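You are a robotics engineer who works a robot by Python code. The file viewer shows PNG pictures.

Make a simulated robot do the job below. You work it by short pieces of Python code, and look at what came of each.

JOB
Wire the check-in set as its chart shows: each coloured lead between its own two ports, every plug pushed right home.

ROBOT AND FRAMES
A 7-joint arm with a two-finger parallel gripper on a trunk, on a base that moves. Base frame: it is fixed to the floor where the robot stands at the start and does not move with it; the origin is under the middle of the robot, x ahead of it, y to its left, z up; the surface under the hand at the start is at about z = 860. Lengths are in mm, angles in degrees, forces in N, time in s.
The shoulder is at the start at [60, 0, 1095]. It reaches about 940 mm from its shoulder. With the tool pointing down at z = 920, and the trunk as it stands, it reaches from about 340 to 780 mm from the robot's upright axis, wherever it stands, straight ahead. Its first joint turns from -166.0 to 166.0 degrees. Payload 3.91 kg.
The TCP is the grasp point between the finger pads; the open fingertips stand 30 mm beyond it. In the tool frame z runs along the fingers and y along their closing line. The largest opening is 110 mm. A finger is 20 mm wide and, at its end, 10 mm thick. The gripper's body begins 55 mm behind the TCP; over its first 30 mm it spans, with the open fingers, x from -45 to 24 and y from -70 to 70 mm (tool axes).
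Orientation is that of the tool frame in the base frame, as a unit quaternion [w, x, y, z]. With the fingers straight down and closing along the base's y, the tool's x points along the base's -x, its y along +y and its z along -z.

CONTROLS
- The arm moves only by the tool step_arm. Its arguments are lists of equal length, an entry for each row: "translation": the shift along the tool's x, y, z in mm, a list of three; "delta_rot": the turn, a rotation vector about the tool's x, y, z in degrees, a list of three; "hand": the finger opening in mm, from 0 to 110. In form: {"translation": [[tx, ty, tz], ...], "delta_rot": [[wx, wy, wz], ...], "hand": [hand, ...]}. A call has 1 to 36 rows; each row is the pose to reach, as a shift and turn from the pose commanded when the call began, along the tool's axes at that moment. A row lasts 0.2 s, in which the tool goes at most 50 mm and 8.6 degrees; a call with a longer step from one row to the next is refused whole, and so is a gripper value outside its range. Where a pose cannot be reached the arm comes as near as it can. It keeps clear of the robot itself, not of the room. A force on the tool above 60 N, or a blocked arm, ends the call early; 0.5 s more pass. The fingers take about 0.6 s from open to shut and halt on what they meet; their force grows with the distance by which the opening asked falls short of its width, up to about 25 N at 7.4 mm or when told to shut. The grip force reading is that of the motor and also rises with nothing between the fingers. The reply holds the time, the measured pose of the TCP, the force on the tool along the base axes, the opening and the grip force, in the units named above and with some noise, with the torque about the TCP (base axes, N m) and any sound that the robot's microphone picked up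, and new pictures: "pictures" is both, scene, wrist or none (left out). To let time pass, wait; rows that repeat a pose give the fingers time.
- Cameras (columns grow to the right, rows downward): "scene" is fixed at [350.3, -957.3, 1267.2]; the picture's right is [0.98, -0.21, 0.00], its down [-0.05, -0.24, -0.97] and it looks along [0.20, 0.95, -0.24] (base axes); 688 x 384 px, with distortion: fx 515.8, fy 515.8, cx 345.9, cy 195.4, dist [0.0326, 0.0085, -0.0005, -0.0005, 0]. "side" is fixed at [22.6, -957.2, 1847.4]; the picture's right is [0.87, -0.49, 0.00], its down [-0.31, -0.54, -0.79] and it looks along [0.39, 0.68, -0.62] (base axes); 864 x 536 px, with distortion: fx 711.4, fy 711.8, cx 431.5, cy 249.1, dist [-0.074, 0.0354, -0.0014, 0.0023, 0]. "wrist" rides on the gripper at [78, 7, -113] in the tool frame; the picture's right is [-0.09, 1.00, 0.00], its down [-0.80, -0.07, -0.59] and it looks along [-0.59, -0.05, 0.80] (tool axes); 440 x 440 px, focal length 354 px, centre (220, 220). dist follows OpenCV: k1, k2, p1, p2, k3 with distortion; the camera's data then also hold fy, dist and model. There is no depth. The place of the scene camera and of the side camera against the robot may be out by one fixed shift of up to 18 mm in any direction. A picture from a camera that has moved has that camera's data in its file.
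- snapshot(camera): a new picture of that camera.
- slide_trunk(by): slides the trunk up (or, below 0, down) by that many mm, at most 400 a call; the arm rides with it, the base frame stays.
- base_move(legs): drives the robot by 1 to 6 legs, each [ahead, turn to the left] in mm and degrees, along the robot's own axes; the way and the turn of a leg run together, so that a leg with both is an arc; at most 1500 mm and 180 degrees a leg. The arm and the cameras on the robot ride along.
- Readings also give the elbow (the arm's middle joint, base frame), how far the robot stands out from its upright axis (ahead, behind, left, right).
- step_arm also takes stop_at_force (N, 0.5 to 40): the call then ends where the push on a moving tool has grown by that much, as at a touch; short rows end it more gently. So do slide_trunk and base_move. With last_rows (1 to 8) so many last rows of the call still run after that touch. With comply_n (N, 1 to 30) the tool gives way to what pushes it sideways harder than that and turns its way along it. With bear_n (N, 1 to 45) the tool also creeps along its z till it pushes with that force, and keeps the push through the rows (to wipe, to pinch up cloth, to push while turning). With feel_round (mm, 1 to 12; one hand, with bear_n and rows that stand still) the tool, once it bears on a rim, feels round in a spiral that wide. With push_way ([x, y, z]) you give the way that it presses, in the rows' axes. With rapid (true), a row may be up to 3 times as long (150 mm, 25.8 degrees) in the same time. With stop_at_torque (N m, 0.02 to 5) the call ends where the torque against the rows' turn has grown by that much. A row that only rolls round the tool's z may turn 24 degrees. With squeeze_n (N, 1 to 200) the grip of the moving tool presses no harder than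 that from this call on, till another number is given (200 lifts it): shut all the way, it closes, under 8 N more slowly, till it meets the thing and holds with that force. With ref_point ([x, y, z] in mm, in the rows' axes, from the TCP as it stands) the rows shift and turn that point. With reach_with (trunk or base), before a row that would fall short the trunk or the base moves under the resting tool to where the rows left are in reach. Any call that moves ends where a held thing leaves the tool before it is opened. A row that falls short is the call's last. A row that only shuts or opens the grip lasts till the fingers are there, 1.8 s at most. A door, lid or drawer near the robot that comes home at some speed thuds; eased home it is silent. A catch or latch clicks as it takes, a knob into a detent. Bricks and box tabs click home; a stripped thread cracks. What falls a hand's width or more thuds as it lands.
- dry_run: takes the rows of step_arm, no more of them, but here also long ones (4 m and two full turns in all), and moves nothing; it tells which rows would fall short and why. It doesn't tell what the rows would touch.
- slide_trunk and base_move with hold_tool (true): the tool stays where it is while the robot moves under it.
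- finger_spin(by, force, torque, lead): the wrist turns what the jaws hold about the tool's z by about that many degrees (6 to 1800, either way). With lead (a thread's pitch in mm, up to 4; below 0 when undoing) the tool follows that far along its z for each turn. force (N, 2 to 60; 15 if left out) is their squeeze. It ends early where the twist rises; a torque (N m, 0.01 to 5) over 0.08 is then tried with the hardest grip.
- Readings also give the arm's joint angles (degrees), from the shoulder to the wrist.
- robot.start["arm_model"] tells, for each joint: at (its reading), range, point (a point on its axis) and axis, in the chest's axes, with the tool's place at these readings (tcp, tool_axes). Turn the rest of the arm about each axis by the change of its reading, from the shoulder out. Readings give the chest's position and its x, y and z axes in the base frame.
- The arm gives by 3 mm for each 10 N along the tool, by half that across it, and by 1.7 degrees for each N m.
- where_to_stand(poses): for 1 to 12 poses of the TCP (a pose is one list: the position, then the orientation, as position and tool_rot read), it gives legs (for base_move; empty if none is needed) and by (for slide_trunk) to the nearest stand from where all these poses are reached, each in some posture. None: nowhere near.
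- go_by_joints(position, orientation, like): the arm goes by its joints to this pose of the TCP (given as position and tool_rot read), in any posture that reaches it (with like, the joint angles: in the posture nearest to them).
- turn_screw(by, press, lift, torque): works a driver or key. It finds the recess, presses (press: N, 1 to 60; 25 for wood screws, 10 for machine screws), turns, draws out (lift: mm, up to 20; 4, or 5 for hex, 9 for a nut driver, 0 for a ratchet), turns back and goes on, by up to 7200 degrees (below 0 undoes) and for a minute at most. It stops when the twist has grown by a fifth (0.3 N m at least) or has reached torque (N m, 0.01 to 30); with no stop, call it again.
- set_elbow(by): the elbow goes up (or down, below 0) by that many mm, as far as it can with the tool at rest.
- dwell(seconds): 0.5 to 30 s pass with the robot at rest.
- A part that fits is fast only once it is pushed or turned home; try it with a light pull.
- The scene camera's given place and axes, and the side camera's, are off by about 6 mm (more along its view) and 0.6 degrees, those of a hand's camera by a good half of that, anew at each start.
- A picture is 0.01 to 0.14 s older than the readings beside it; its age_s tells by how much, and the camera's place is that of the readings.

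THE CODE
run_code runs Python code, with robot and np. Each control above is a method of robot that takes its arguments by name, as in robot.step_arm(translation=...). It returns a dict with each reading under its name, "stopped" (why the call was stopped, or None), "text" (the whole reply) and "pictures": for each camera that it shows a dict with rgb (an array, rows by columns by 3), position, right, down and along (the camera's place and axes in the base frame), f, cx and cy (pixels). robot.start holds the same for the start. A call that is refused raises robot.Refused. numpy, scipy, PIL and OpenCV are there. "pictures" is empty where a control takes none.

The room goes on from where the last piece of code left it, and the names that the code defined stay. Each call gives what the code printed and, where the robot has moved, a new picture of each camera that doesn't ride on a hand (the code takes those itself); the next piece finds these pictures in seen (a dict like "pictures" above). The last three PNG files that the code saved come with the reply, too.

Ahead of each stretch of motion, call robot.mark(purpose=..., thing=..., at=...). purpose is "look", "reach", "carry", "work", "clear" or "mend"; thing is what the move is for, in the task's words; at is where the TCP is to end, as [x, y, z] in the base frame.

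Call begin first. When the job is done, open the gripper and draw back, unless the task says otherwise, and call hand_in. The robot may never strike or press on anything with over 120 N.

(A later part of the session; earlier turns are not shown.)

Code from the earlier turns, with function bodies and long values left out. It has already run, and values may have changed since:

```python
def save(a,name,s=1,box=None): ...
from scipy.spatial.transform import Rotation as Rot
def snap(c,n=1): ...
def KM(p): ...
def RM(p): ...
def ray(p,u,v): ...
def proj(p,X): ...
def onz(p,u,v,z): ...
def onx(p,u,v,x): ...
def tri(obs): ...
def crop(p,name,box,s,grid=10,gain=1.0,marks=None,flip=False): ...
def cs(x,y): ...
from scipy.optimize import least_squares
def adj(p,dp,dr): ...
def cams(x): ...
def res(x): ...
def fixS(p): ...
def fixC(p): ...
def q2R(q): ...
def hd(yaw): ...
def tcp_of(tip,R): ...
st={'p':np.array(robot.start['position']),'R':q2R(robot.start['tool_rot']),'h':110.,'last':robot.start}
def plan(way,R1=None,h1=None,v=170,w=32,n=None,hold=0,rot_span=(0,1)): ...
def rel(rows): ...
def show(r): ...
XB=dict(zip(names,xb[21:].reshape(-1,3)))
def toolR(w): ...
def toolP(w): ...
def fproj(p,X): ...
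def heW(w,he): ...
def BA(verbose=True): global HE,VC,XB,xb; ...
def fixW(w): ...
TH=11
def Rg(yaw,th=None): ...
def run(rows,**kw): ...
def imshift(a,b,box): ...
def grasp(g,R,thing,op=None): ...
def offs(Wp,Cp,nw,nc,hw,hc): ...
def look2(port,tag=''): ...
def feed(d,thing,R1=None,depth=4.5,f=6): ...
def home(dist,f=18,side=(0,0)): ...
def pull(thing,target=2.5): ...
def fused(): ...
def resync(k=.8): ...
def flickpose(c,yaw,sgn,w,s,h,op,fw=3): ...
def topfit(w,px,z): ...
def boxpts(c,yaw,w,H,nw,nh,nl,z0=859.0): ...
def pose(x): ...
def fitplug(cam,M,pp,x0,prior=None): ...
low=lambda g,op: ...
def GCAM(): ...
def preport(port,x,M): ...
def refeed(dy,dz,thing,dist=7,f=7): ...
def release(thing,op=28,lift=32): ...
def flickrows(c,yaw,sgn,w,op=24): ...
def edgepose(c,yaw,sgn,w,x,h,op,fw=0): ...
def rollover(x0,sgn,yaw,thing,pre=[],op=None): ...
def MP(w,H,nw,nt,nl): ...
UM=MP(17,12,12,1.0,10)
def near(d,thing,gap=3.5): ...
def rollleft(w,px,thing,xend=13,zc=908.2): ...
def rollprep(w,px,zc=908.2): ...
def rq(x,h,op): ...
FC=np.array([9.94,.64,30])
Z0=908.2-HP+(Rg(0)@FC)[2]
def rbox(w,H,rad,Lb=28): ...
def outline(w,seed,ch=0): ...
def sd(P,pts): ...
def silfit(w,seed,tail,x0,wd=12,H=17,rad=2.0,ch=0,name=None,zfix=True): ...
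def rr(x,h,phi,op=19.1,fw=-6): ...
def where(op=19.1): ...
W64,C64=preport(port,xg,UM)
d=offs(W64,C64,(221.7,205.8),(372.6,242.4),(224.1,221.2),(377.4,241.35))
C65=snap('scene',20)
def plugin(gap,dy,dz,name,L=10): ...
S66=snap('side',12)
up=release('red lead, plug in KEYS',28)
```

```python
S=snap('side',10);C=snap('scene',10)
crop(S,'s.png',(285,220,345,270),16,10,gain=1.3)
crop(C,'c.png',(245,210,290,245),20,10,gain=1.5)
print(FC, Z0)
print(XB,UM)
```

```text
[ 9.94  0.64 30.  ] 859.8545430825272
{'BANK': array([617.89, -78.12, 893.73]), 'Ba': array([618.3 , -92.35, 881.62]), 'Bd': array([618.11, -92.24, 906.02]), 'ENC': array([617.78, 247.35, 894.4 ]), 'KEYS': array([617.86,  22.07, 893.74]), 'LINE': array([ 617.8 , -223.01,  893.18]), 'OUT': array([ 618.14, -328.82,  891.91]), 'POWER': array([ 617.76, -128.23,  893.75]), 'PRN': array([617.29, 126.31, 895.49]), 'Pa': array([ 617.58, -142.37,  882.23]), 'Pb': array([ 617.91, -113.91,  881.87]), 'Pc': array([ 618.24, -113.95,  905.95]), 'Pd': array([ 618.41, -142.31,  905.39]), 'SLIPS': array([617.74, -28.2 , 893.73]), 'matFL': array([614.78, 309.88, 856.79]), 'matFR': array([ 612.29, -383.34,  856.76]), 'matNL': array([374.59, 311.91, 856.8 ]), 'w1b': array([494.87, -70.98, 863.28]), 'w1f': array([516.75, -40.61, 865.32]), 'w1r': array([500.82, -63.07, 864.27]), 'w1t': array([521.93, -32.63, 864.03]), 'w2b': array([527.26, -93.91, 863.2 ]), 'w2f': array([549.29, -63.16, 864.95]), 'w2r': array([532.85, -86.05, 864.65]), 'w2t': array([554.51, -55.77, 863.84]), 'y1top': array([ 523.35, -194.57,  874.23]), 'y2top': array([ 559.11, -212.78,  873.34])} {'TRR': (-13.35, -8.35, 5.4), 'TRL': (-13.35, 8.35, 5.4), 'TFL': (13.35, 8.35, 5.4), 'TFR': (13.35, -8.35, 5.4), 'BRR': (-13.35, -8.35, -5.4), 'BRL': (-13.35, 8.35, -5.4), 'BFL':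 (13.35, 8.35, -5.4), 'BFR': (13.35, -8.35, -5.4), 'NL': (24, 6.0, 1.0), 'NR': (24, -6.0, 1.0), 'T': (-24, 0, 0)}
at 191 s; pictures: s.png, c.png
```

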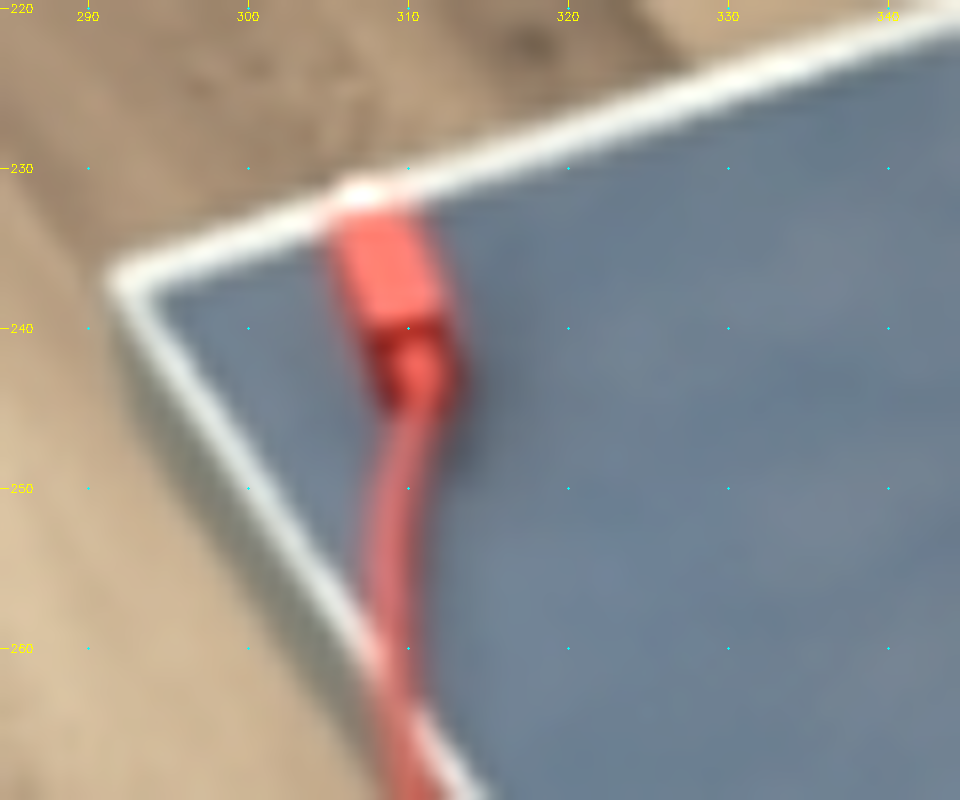

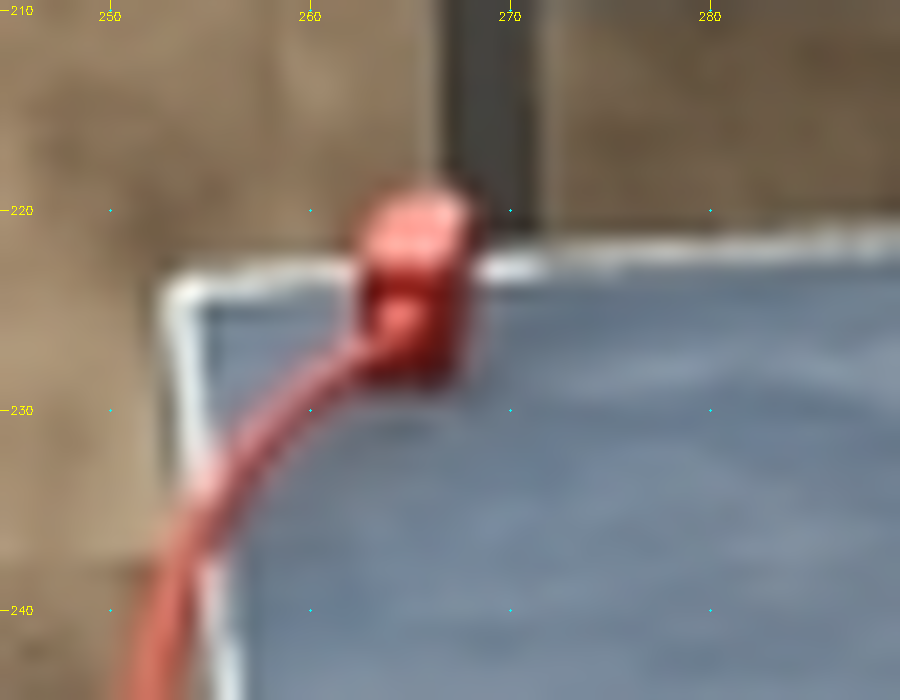

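```python
M=MP(12,17,2,6,10)
ps=dict(TFL=(304.7,233),TFR=(310.2,232),TRR=(312.6,239),TRL=(307.1,240))
pc=dict(TRL=(262.6,223),TRR=(267.3,223),TFL=(263.8,219.4),TFR=(268,219.4),BRR=(267.3,228.9),BRL=(262.6,228.8))
def res(x):
    r=[]
    for cam,pp in((fixS(S),ps),(fixC(C),pc)):
        mp=np.array([M[k] for k in pp]);r+=list((proj(cam,x[:3]+mp@pose(x).T)-np.array(list(pp.values()))).ravel())
    return np.r_[r,(x[2]-867.9)/.5,x[4]/.5,x[5]/2]
s=least_squares(res,[401,275,868,84,0,0]);x=s.x;print(x,s.fun.round(1))
yaw=x[3];piv=x[:3]+6*hd(yaw+90)
g,R,_=rr(-4,21.5,24);print(g)
rows=plan([[545,50,962],[455,190,955],g+[4,-4,22],g],R,19.1,v=190,w=40,hold=1,rot_span=(.1,.92))
print(len(rows))
print(robot.dry_run(**rel(rows))['text'])
for p,Rr,h in rows: print((p+30*Rr[:,2]).round(0),round(h,1))
```

```text
[399.58 276.71 867.94  80.15  -0.02   0.11] [ 0.2  0.  -0.2 -0.1 -0.1 -0.3  0.3 -0.2 -0.3 -0.  -0.2 -0.1 -0.2  0.4
  0.3  0.3  0.1  0.1 -0.   0.3  0.1 -0.   0.1]
[419.41 271.27 905.66]
18
every row is in reach
[595.  24. 926.] 27.9
[585.  29. 927.] 27.5
[570.  37. 931.] 27.0
[551.  51. 933.] 26.2
[533.  69. 932.] 25.4
[517.  89. 932.] 24.5
[501. 112. 931.] 23.7
[486. 135. 930.] 22.8
[472. 159. 929.] 22.0
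[459. 182. 928.] 21.2
[447. 205. 926.] 20.3
[434. 231. 922.] 19.5
[423. 257. 914.] 19.1
[415. 272. 904.] 19.1
[411. 277. 893.] 19.1
[409. 279. 882.] 19.1
[409. 279. 879.] 19.1
[409. 279. 879.] 19.1
at 191 s; pictures: scene, side
```

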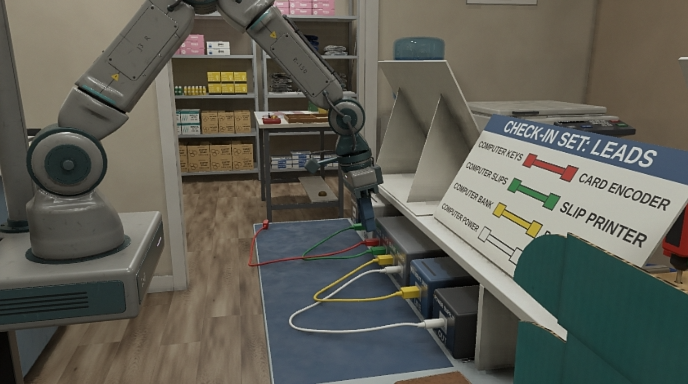

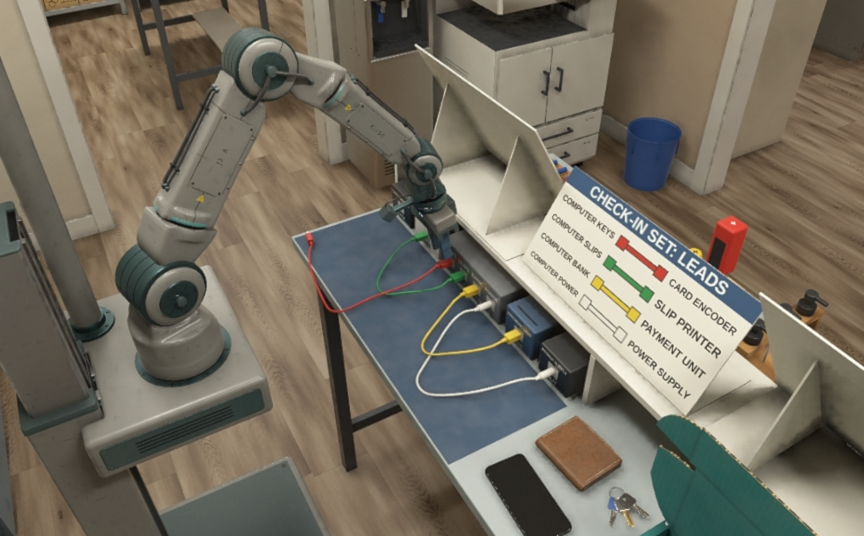

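```python
rr.__defaults__=(19.1,-7)
g,R,_=rr(-4,21.5,24)
rows=plan([[545,50,962],[455,190,955],g+[4,-4,22],g],R,19.1,v=190,w=40,hold=1,rot_span=(.1,.92))
rows=[(p,Rr,28 if i<2 else 19.1) for i,(p,Rr,h) in enumerate(rows)]
robot.mark(purpose='reach',thing='red lead, free plug',at=g.round(1).tolist())
r=run(rows)
W=snap('wrist',10)
mk=[x[:3]+pose(x)@np.array(M[k],float) for k in('TRR','TRL','TFL','TFR','BRR','BFR','T')]
pm=proj(fixW(W),mk);print(pm.round(1))
u,v=pm[:6].mean(0).astype(int)
crop(W,'w.png',(u-45,v-55,u+45,v+45),10,10,gain=1.3,marks=pm)
```

```text
time: 195.1 | position: [420.1, 269.9, 906.7] | ft_force: [-0.1, 0.0, -0.4] | torque: [-0.03, 0.0, 0.02] | grip_width: 18.7 | grip_force: 0.0 | joint angles: [-12.8, 40.2, 17.7, 109.1, 16.7, 45.7, -63.4]
  tcp [418.92 270.07 906.41] vs last row [-0.32 -0.22  0.75] [-0.02  0.1   0.2 ]
[[216.2 137.5]
 [240.5 129.1]
 [242.8 176.2]
 [221.3 184.4]
 [201.6 120.5]
 [208.  166.6]
 [218.5 102.7]]
at 195 s; pictures: scene, side, w.png
```

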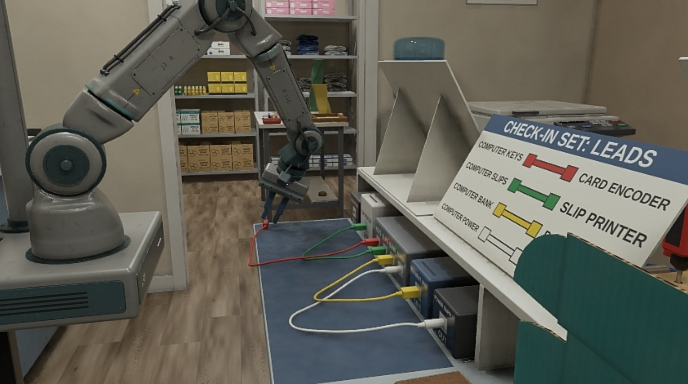

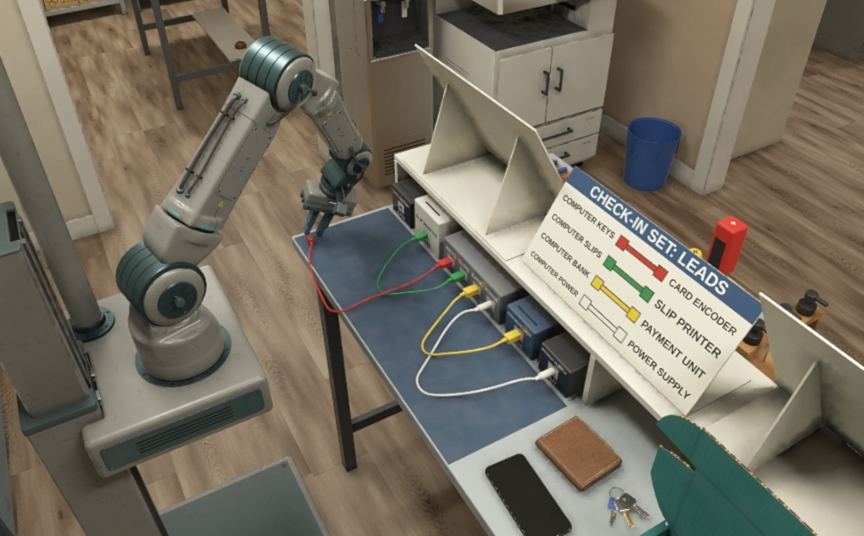

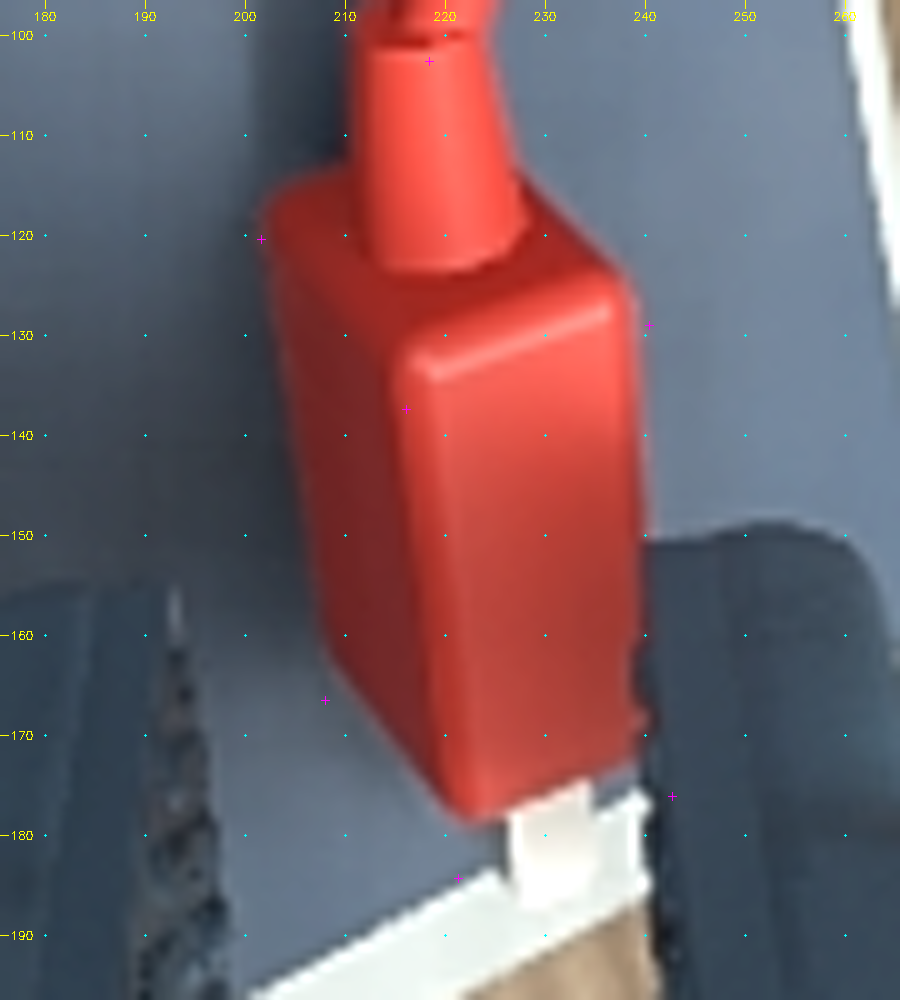

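```python
x=fitplug(fixW(W),M,dict(TRR=(215.3,133),TRL=(238.6,125.2),TFL=(241.5,171.5),TFR=(220.6,179),BRR=(201.8,116.8),BFR=(208.3,162),T=(217.7,97.8)),[400,274,868,yaw,0,0],lambda x:[(x[2]-867.9)/.5,x[4]/1,x[5]/2])
print([robot.snapshot(camera='wrist').get('grip_width') for i in range(6)])
print(st['p'],toolP(W),fused())
yaw=x[3]; piv=x[:3]+6*hd(yaw+90)+st['p']-toolP(W);print(yaw,piv,where())
# finger corners
for op in(18.7,19.6):
    print(op,proj(fixW(W),[toolP(W)+toolR(W)@(FC+[0,s*(op+.4)/2,0]) for s in(1,-1)]))
```

```text
fit [399.08 274.54 867.56  80.94   0.57   1.29] res [-0.4  0.1  1.1 -0.6  1.   0.6  0.1  1.3 -0.9 -1.1 -0.4  0.2 -0.2  0.
 -0.7  0.6  0.6]
[None, None, None, None, None, None]
[419.24 270.29 905.66] [418.92 270.07 906.41] [418.86 270.13 906.55]
80.9368751451067 [393.47 275.71 866.82] (np.float64(-3.8), np.float64(21.5), np.float64(-5.0))
18.7 [[239.57 150.49]
 [195.85 154.29]]
19.6 [[240.61 150.4 ]
 [194.82 154.38]]
at 195 s; pictures: none, as the robot has not moved
```

```python
rows=[rr(-4,19,24),rr(-4.2,17.5,24),rr(-4.2,16.3,24),rr(-4.2,15.5,24),rr(-1.8,15.8,24),rr(.8,15.9,24),rr(3.4,15.5,24),rr(5.8,14.7,24),rr(7.8,13.6,24)]+[rr(9.2,12.6,24)]*3
robot.mark(purpose='work',thing='red lead, free plug: roll it flat',at=rows[-1][0].round(1).tolist())
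r=run(rows,stop_at_force=16);print(where())
W=snap('wrist',8);C=snap('scene',8)
crop(W,'w.png',(170,85,270,205),8,10,gain=1.3)
crop(C,'c.png',(245,205,285,240),22,10,gain=1.6)
```

```text
time: 197.7 | position: [407.1, 269.8, 899.4] | ft_force: [-0.5, -0.4, 3.7] | mean force: [-0.5, -0.26, 2.78] | torque: [-0.02, 0.05, 0.0] | grip_width: 19.3 | grip_force: 1.0 | joint angles: [-12.9, 40.3, 18.3, 111.3, 16.9, 43.5, -63.9]
  tcp [405.24 269.15 899.14] vs last row [-0.86 -1.54  2.38] [-0.05  0.04  0.01]
(np.float64(9.2), np.float64(12.6), np.float64(-7.0))
at 198 s; pictures: scene, side, w.png, c.png
```

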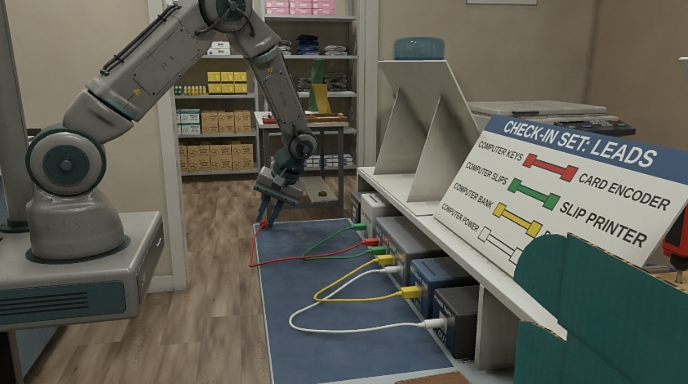

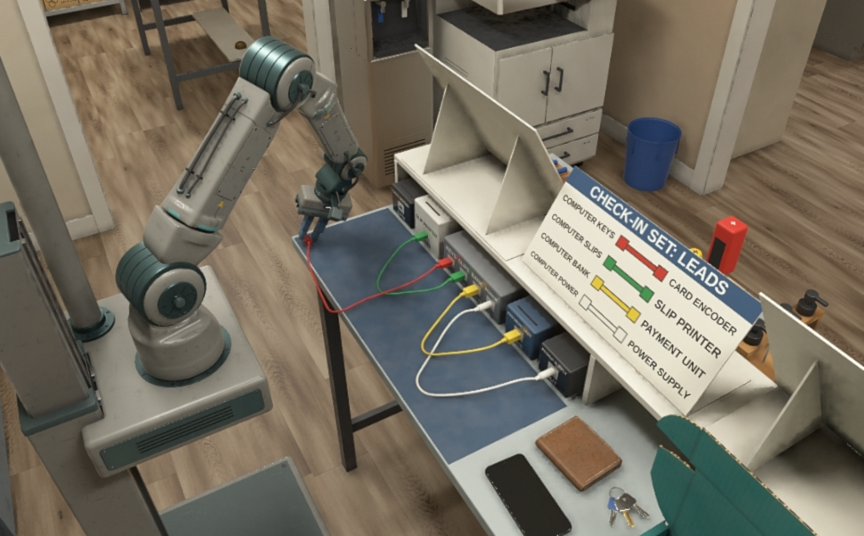

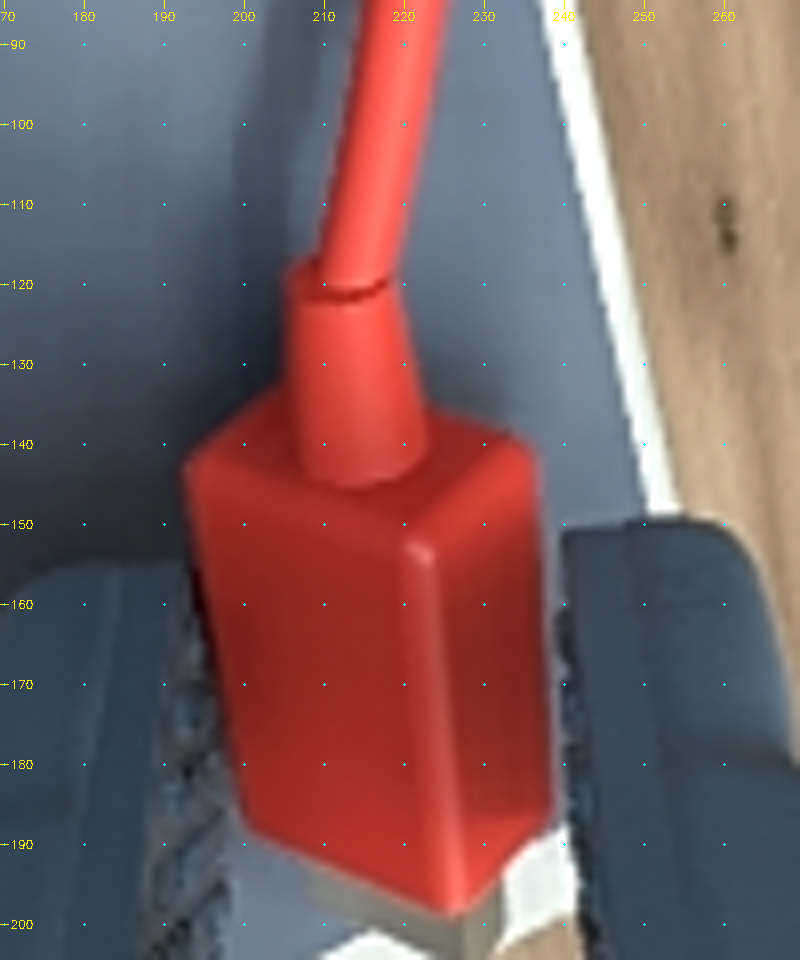

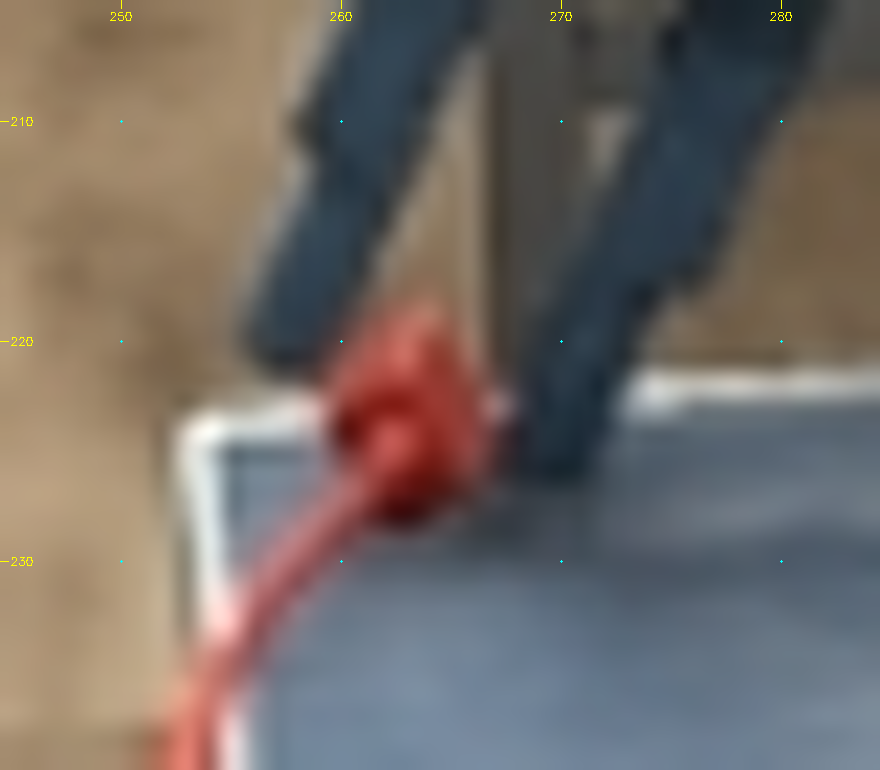

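```python
x2=fitplug(fixW(W),M,dict(TRR=(221.2,152.5),TRL=(236.3,141.3),TFL=(238.7,186.5),TFR=(226.3,199.3),BRR=(192.8,143),BFR=(200.5,188),T=(211.8,118.7)),[397,274,870,yaw,0,-35])
Rl=toolR(W)@Rg(0).T
print('in hand',Rot.from_matrix(Rl.T@pose(x2)).as_euler('ZYX',degrees=True),Rl.T@(x2[:3]-toolP(W)))
for k,m in dict(TL=(0,6,8.5),TR=(0,-6,8.5),BR=(0,-6,-8.5),BL=(0,6,-8.5)).items():
    for a in(-7,13):
        P=x2[:3]+pose(x2)@(np.array(m,float)+[a,0,0]);print(k,a,'tool',toolR(W).T@(P-toolP(W)),'h',round(P[2]-Z0,1))
```

```text
fit [391.61 280.51 863.47  79.51  -2.67 -27.74] res [-0.4  0.2  0.2 -1.5  0.6 -0.3 -0.9  0.1  0.2 -0.2 -0.2  0.6  0.5  1.1
  0. ]
in hand [ -0.21  -3.07 -51.8 ] [  9.11  -0.6  -38.78]
TL -7 tool [ 5.28  9.82 38.31] h 8.0
TL 13 tool [-14.53   9.75  41.07] h 8.9
TR -7 tool [ 4.01  2.4  28.97] h 13.6
TR 13 tool [-15.8    2.33  31.72] h 14.5
BR -7 tool [  5.51 -10.96  39.37] h -1.4
BR 13 tool [-14.3  -11.03  42.13] h -0.5
BL -7 tool [ 6.78 -3.54 48.71] h -7.0
BL 13 tool [-13.03  -3.62  51.47] h -6.1
at 198 s; pictures: none, as the robot has not moved
```

```python
rows=[rr(10.8,11,22),rr(12.4,9.3,18.5),rr(13.8,7.7,15),rr(13.8,7.7,15)]
robot.mark(purpose='work',thing='red lead, free plug: roll it flat',at=rows[-1][0].round(1).tolist())
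r=run(rows,stop_at_force=12);print(where())
W=snap('wrist',8);C=snap('scene',8)
crop(W,'w.png',(170,95,270,215),8,10,gain=1.3)
crop(C,'c.png',(245,205,285,240),22,10,gain=1.6)
```

```text
time: 198.7 | position: [401.3, 270.5, 899.6] | ft_force: [-0.2, -1.0, 6.3] | torque: [0.02, 0.01, 0.0] | grip_width: 19.7 | grip_force: 2.1 | joint angles: [-15.6, 36.1, 17.4, 117.2, 15.3, 33.2, -62.7]
  tcp [398.79 271.2  900.58] vs last row [ 1.26 -0.86  5.5 ] [0.6  0.04 0.27]
(np.float64(13.8), np.float64(7.7), np.float64(-7.0))
at 199 s; pictures: scene, side, w.png, c.png
```

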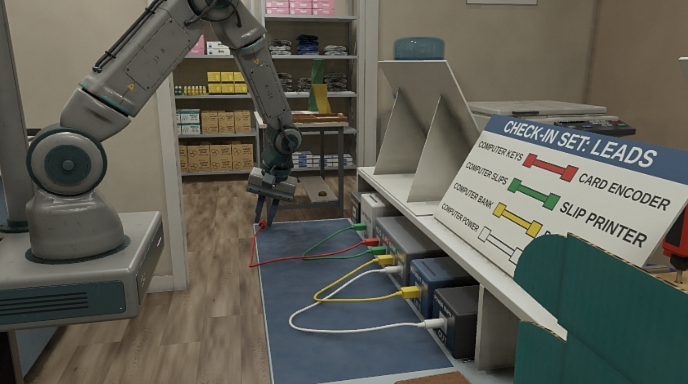

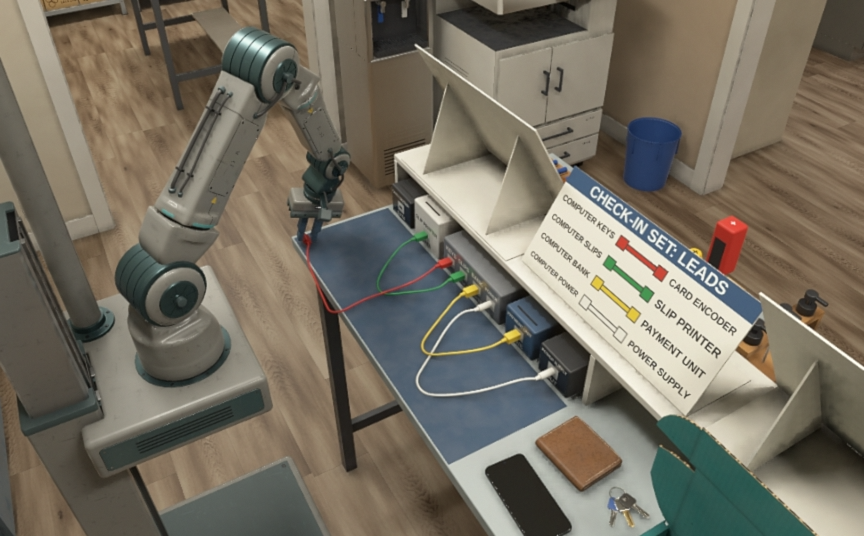

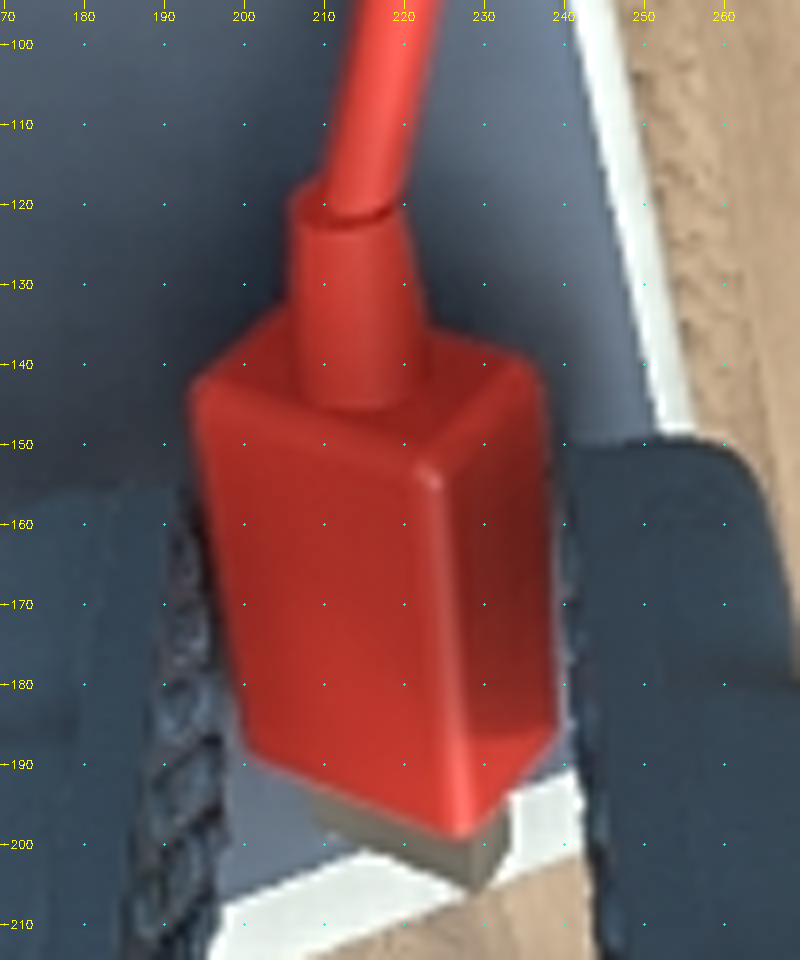

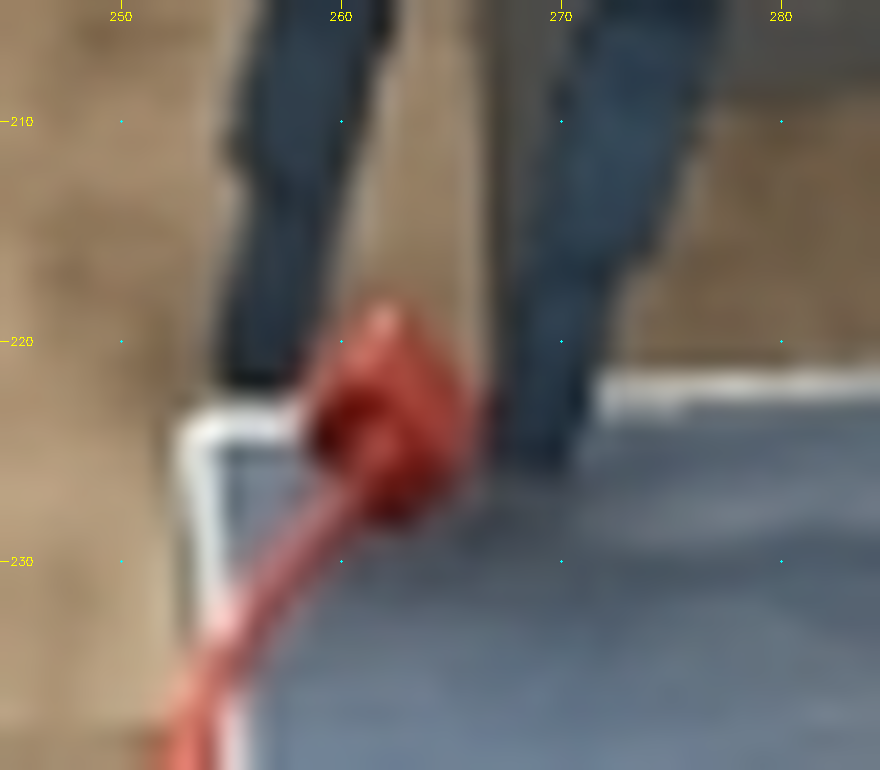

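```python
print('mat edge',onz(fixW(W),251,147,Z0),onz(fixW(W),242,100,Z0),'table edge',onz(fixW(W),256,147,Z0-2))
rows=[rr(15.3,6,10),rr(16.6,4.3,5),rr(17.6,2.8,0),rr(18,2.2,-2),rr(18,2.2,-2)]
robot.mark(purpose='work',thing='red lead, free plug: roll it flat',at=rows[-1][0].round(1).tolist())
r=run(rows,stop_at_force=12);print(where())
W=snap('wrist',8);C=snap('scene',8)
crop(W,'w.png',(170,95,270,215),8,10,gain=1.3)
crop(C,'c.png',(245,205,285,240),22,10,gain=1.6)
```

```text
mat edge [372.25 281.56 859.85] [371.84 255.77 859.85] table edge [369.36 284.36 857.85]
time: 200.1 | position: [386.4, 273.1, 897.2] | ft_force: [0.1, 1.0, 0.1] | torque: [0.0, 0.02, -0.02] | grip_width: 18.8 | grip_force: 0.7 | joint angles: [-29.2, 30.0, 8.8, 127.6, 9.5, 13.5, -54.1]
  tcp [385.6  272.72 897.94] vs last row [ 0.96 -1.39  4.19] [0.29 0.1  0.44]
(np.float64(18.0), np.float64(2.2), np.float64(-7.0))
at 200 s; pictures: scene, side, w.png, c.png
```

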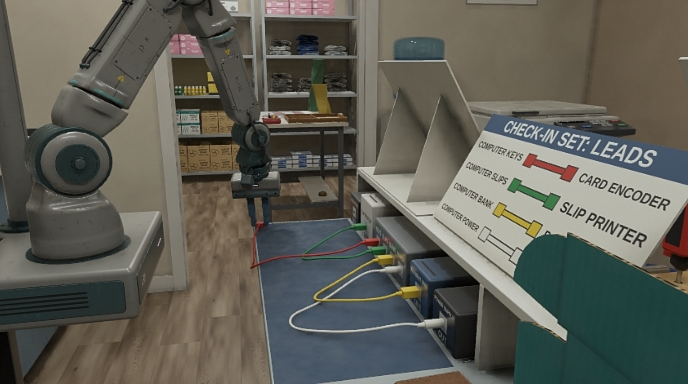

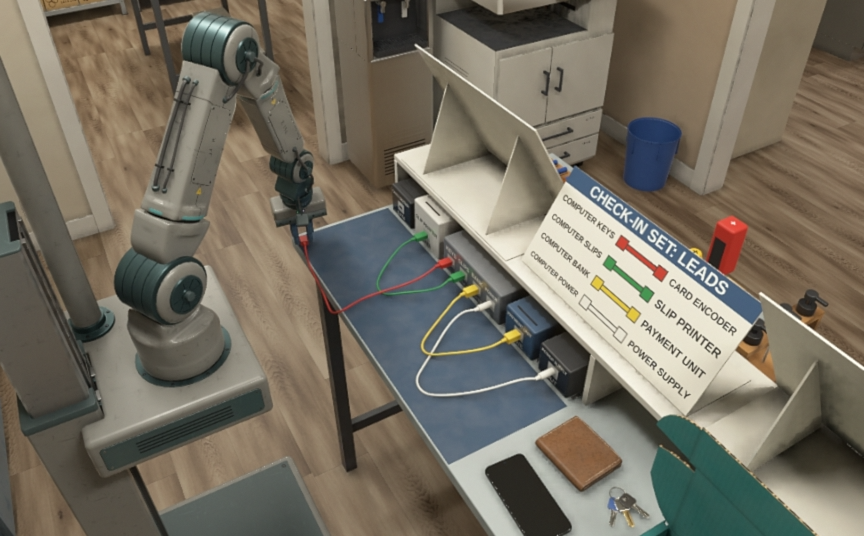

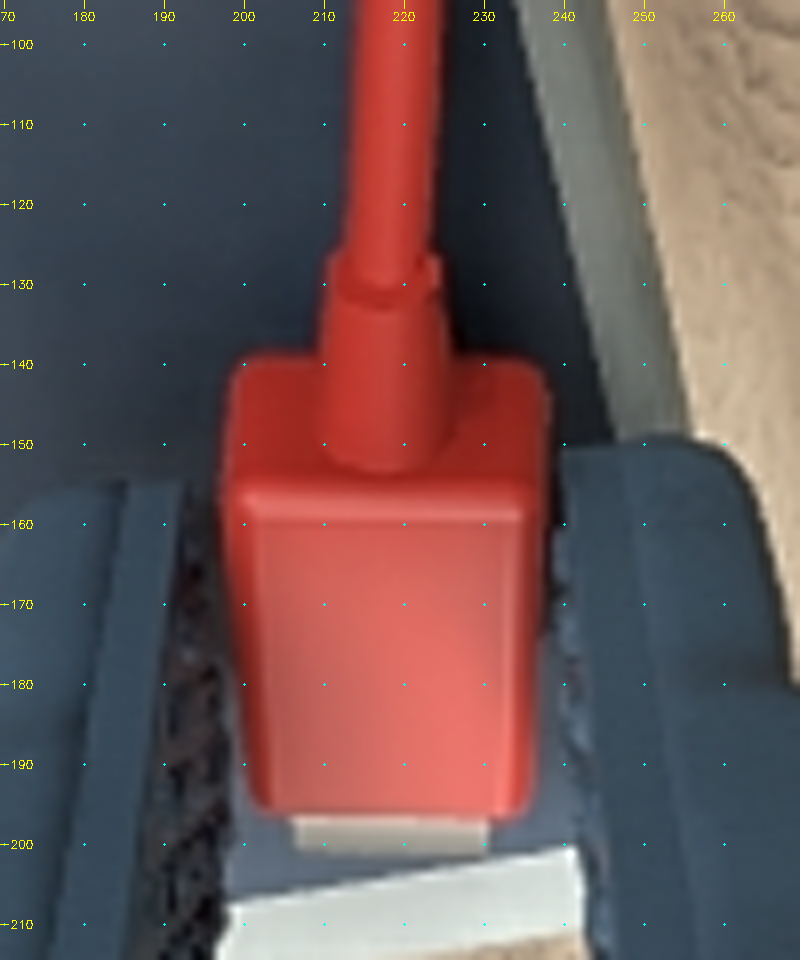

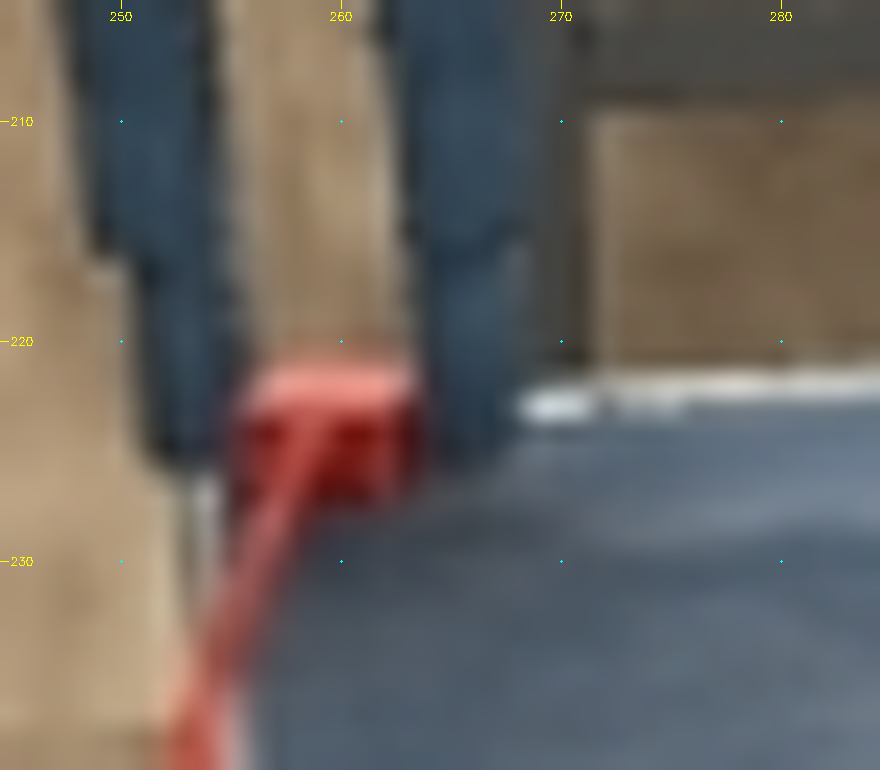

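```python
resync(.9)
pp=dict(TRR=(197.3,156.5),TRL=(237.3,156.8),TFL=(236.3,196.3),TFR=(201,196.3),BRL=(238,139.8),BRR=(198.5,139.2),NR=(206.5,201),NL=(230.3,201.3),T=(217.3,129))
xg=fitplug(GCAM(),UM,pp,[2,0,-32,0,5,0])
xg=fitplug(GCAM(),UM,pp,[2,0,-32,0,5,0],lambda x:[(x[2]+31)/.5])
xw=fitplug(fixW(W),UM,pp,[385,275,866,81,5,0],lambda x:[(x[2]-866.8)/.5])
print(where(),st['p'])
```

```text
fit [  5.88  -0.02 -32.35  -4.31   9.58   2.64] res [ 0.2  0.6  0.2  0.7 -0.7 -0.2 -0.1 -0.6 -0.7 -0.8  0.3 -0.5  0.5  0.5
  0.1  0.4  0.1 -0.2  0. ]
fit [  4.87   0.04 -31.09  -4.3   10.08   2.64] res [-0.   0.8  0.4  0.9 -0.5 -0.1 -0.3 -0.4 -0.5 -0.9  0.1 -0.7  0.4  0.4
  0.2  0.4  0.1 -0.2 -0.2]
fit [387.27 277.59 866.71  76.75   9.69   0.8 ] res [-0.   0.8  0.4  0.9 -0.5 -0.1 -0.2 -0.4 -0.5 -0.9  0.1 -0.7  0.4  0.4
  0.2  0.4  0.1 -0.2 -0.2]
(np.float64(17.3), np.float64(5.6), np.float64(-7.7)) [385.28 273.17 897.19]
at 200 s; pictures: none, as the robot has not moved
```

```python
xw=fitplug(fixW(W),UM,pp,[385,275,866,81,5,0],lambda x:[(x[2]-867.8)/.3])
c=xw[:3]+st['p']-toolP(W)
R=Rg(79,3);Rp=R@Rg(0).T
g=c-Rp@np.array([4.3,0,-26.6]);print(g,st['p'],'tip h',(g+30*R[:,2])[2]-Z0)
robot.mark(purpose='reach',thing='red lead, free plug',at=g.round(1).tolist())
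rows=plan([g],R,19.1,n=3)+[(g,R,0)]*2
r=run(rows)
W=snap('wrist',10);C=snap('scene',8)
crop(W,'w.png',(180,110,260,220),9,10,gain=1.3)
crop(C,'c.png',(245,205,285,240),22,10,gain=1.6)
```

```text
fit [387.06 276.78 867.74  76.74  10.09   0.8 ] res [-0.2  0.9  0.6  1.  -0.4  0.1 -0.4 -0.3 -0.3 -1.1 -0.  -0.8  0.3  0.4
  0.3  0.4  0.1 -0.3 -0.2]
[386.66 276.62 894.08] [385.28 273.17 897.19] tip h 4.269950021917111
time: 201.8 | position: [386.3, 277.7, 893.3] | ft_force: [-0.2, 0.0, 0.9] | mean force: [-0.11, -0.31, 0.41] | torque: [-0.02, -0.02, -0.01] | grip_width: 16.0 | grip_force: 25.2 | joint angles: [-40.5, 32.2, -1.3, 122.4, 5.9, 23.1, -44.7]
  tcp [385.66 276.55 893.08] vs last row [-1.   -0.07 -1.  ] [-0.09 -0.41 -0.2 ]
at 202 s; pictures: scene, side, w.png, c.png
```

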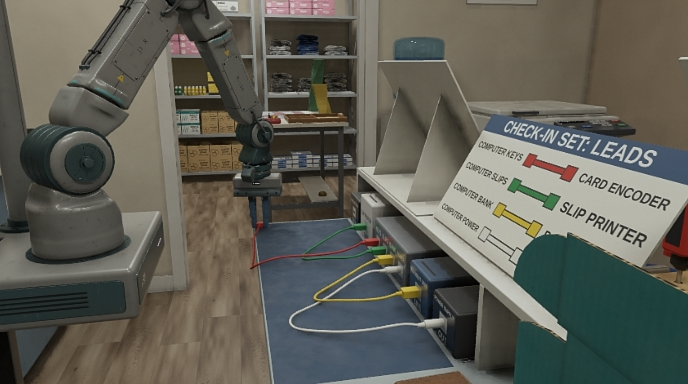

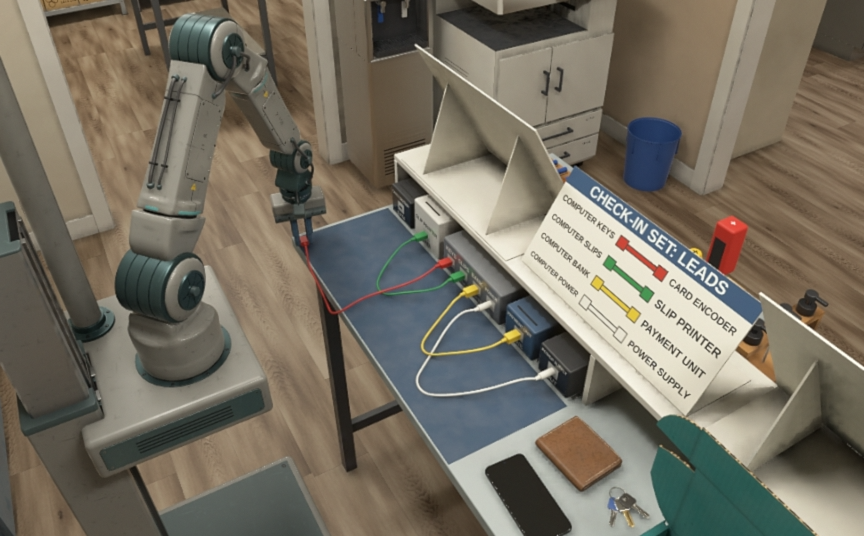

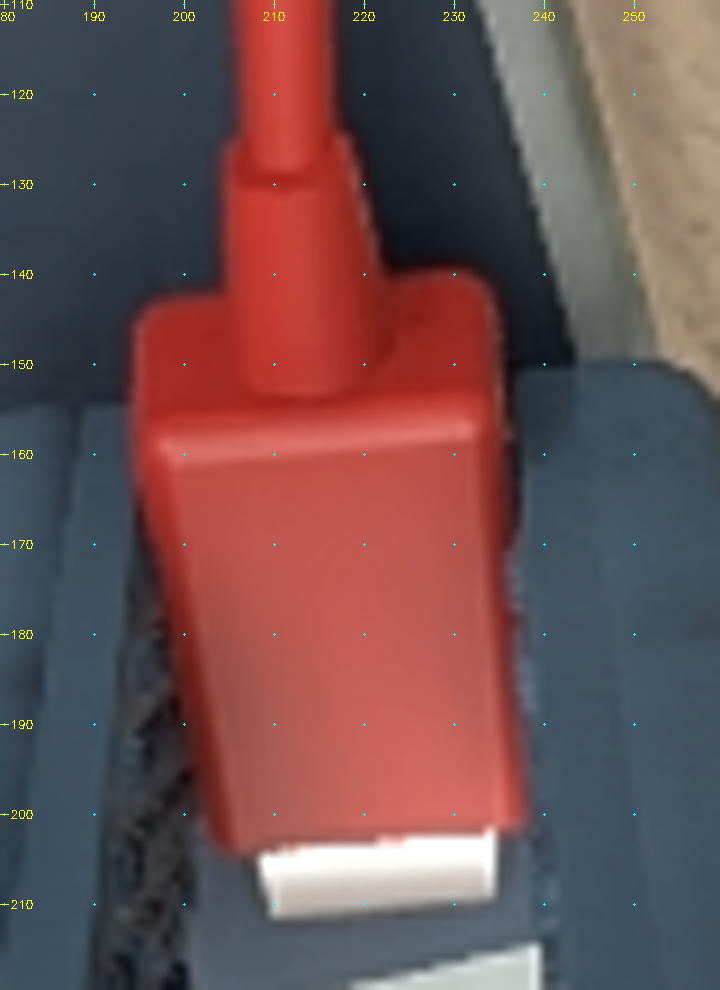

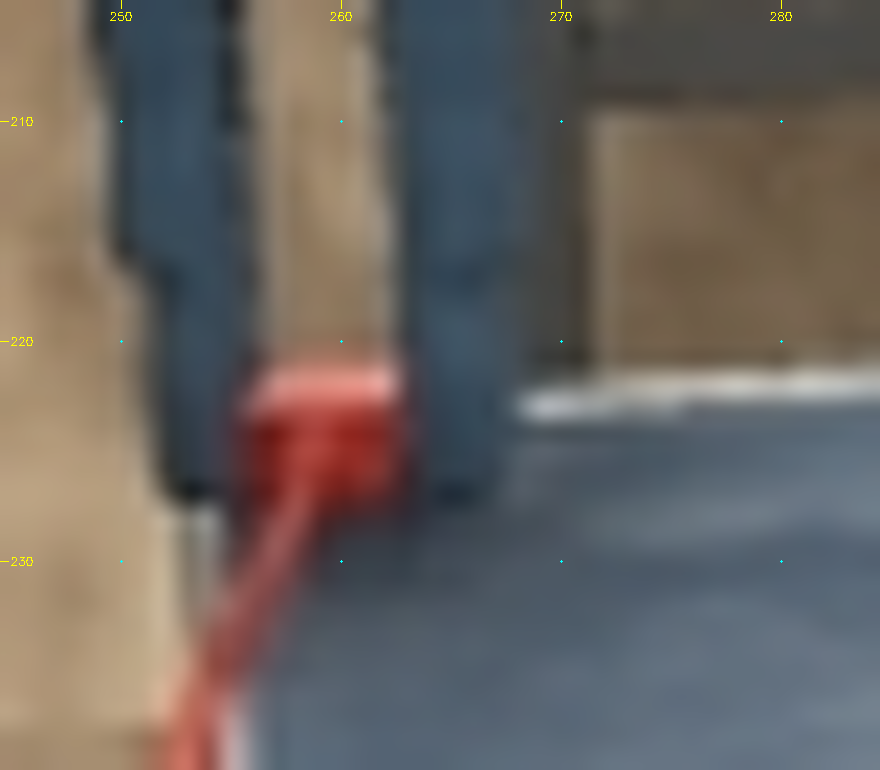

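```python
pp=dict(TRR=(194.6,158.3),TRL=(235.2,155.2),TFL=(237.8,201.6),TFR=(202.6,204.4),BRL=(234.3,139.7),BRR=(195,143),NR=(209.7,211.6),NL=(234.6,209.4),T=(211.3,127.3))
xg=fitplug(GCAM(),UM,pp,[2,0,-29,0,0,0])
xg=fitplug(GCAM(),UM,pp,[2,0,-29,0,0,0],lambda x:[(x[2]+25.8)/.5])
xg=fitplug(GCAM(),UM,pp,[2,0,-29,0,0,0],lambda x:[(x[4]-1.5)/2,(x[2]+25.8)/.5]);xg[4]-=1.5
print(xg)
port=np.array([617.7,247.4,893.9])
R=Rg(0,TH+xg[4]);g=port-[9,0,0]-R@Rg(0).T@(xg[:3]+pose(xg)@[24,0,0]);print(g)
p0=st['p']
rows=plan([p0+[8,0,24],[455,270,935],[535,252,928],g],R,0,v=120,w=38,hold=1,rot_span=(.06,.75));print(len(rows))
print(robot.dry_run(**rel(rows))['text'])
S=snap('side',8);crop(S,'s.png',(280,170,480,330),5,20)
```

```text
fit [  4.64  -0.3  -27.93   0.1    1.47   0.54] res [-0.3  0.5 -0.2  0.3  0.5 -0.5 -0.1 -0.6 -0.4 -0.2  0.1 -0.3  0.3  0.2
 -0.4  0.7  0.5 -0.1  0. ]
fit [  3.04  -0.19 -25.97   0.05   2.44   0.55] res [-0.7  0.8  0.2  0.6  0.8 -0.2 -0.3 -0.3 -0.1 -0.6 -0.3 -0.6  0.2  0.2
 -0.3  0.7  0.5 -0.3 -0.3]
fit [  3.07  -0.19 -25.99   0.06   2.32   0.56] res [-0.7  0.8  0.2  0.5  0.8 -0.2 -0.3 -0.3 -0.1 -0.6 -0.3 -0.6  0.2  0.3
 -0.3  0.7  0.5 -0.3  0.4 -0.4]
[  3.07  -0.19 -25.99   0.06   0.82   0.56]
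[581.26 247.56 919.85]
21
every row is in reach
at 202 s; pictures: scene, side, s.png
```

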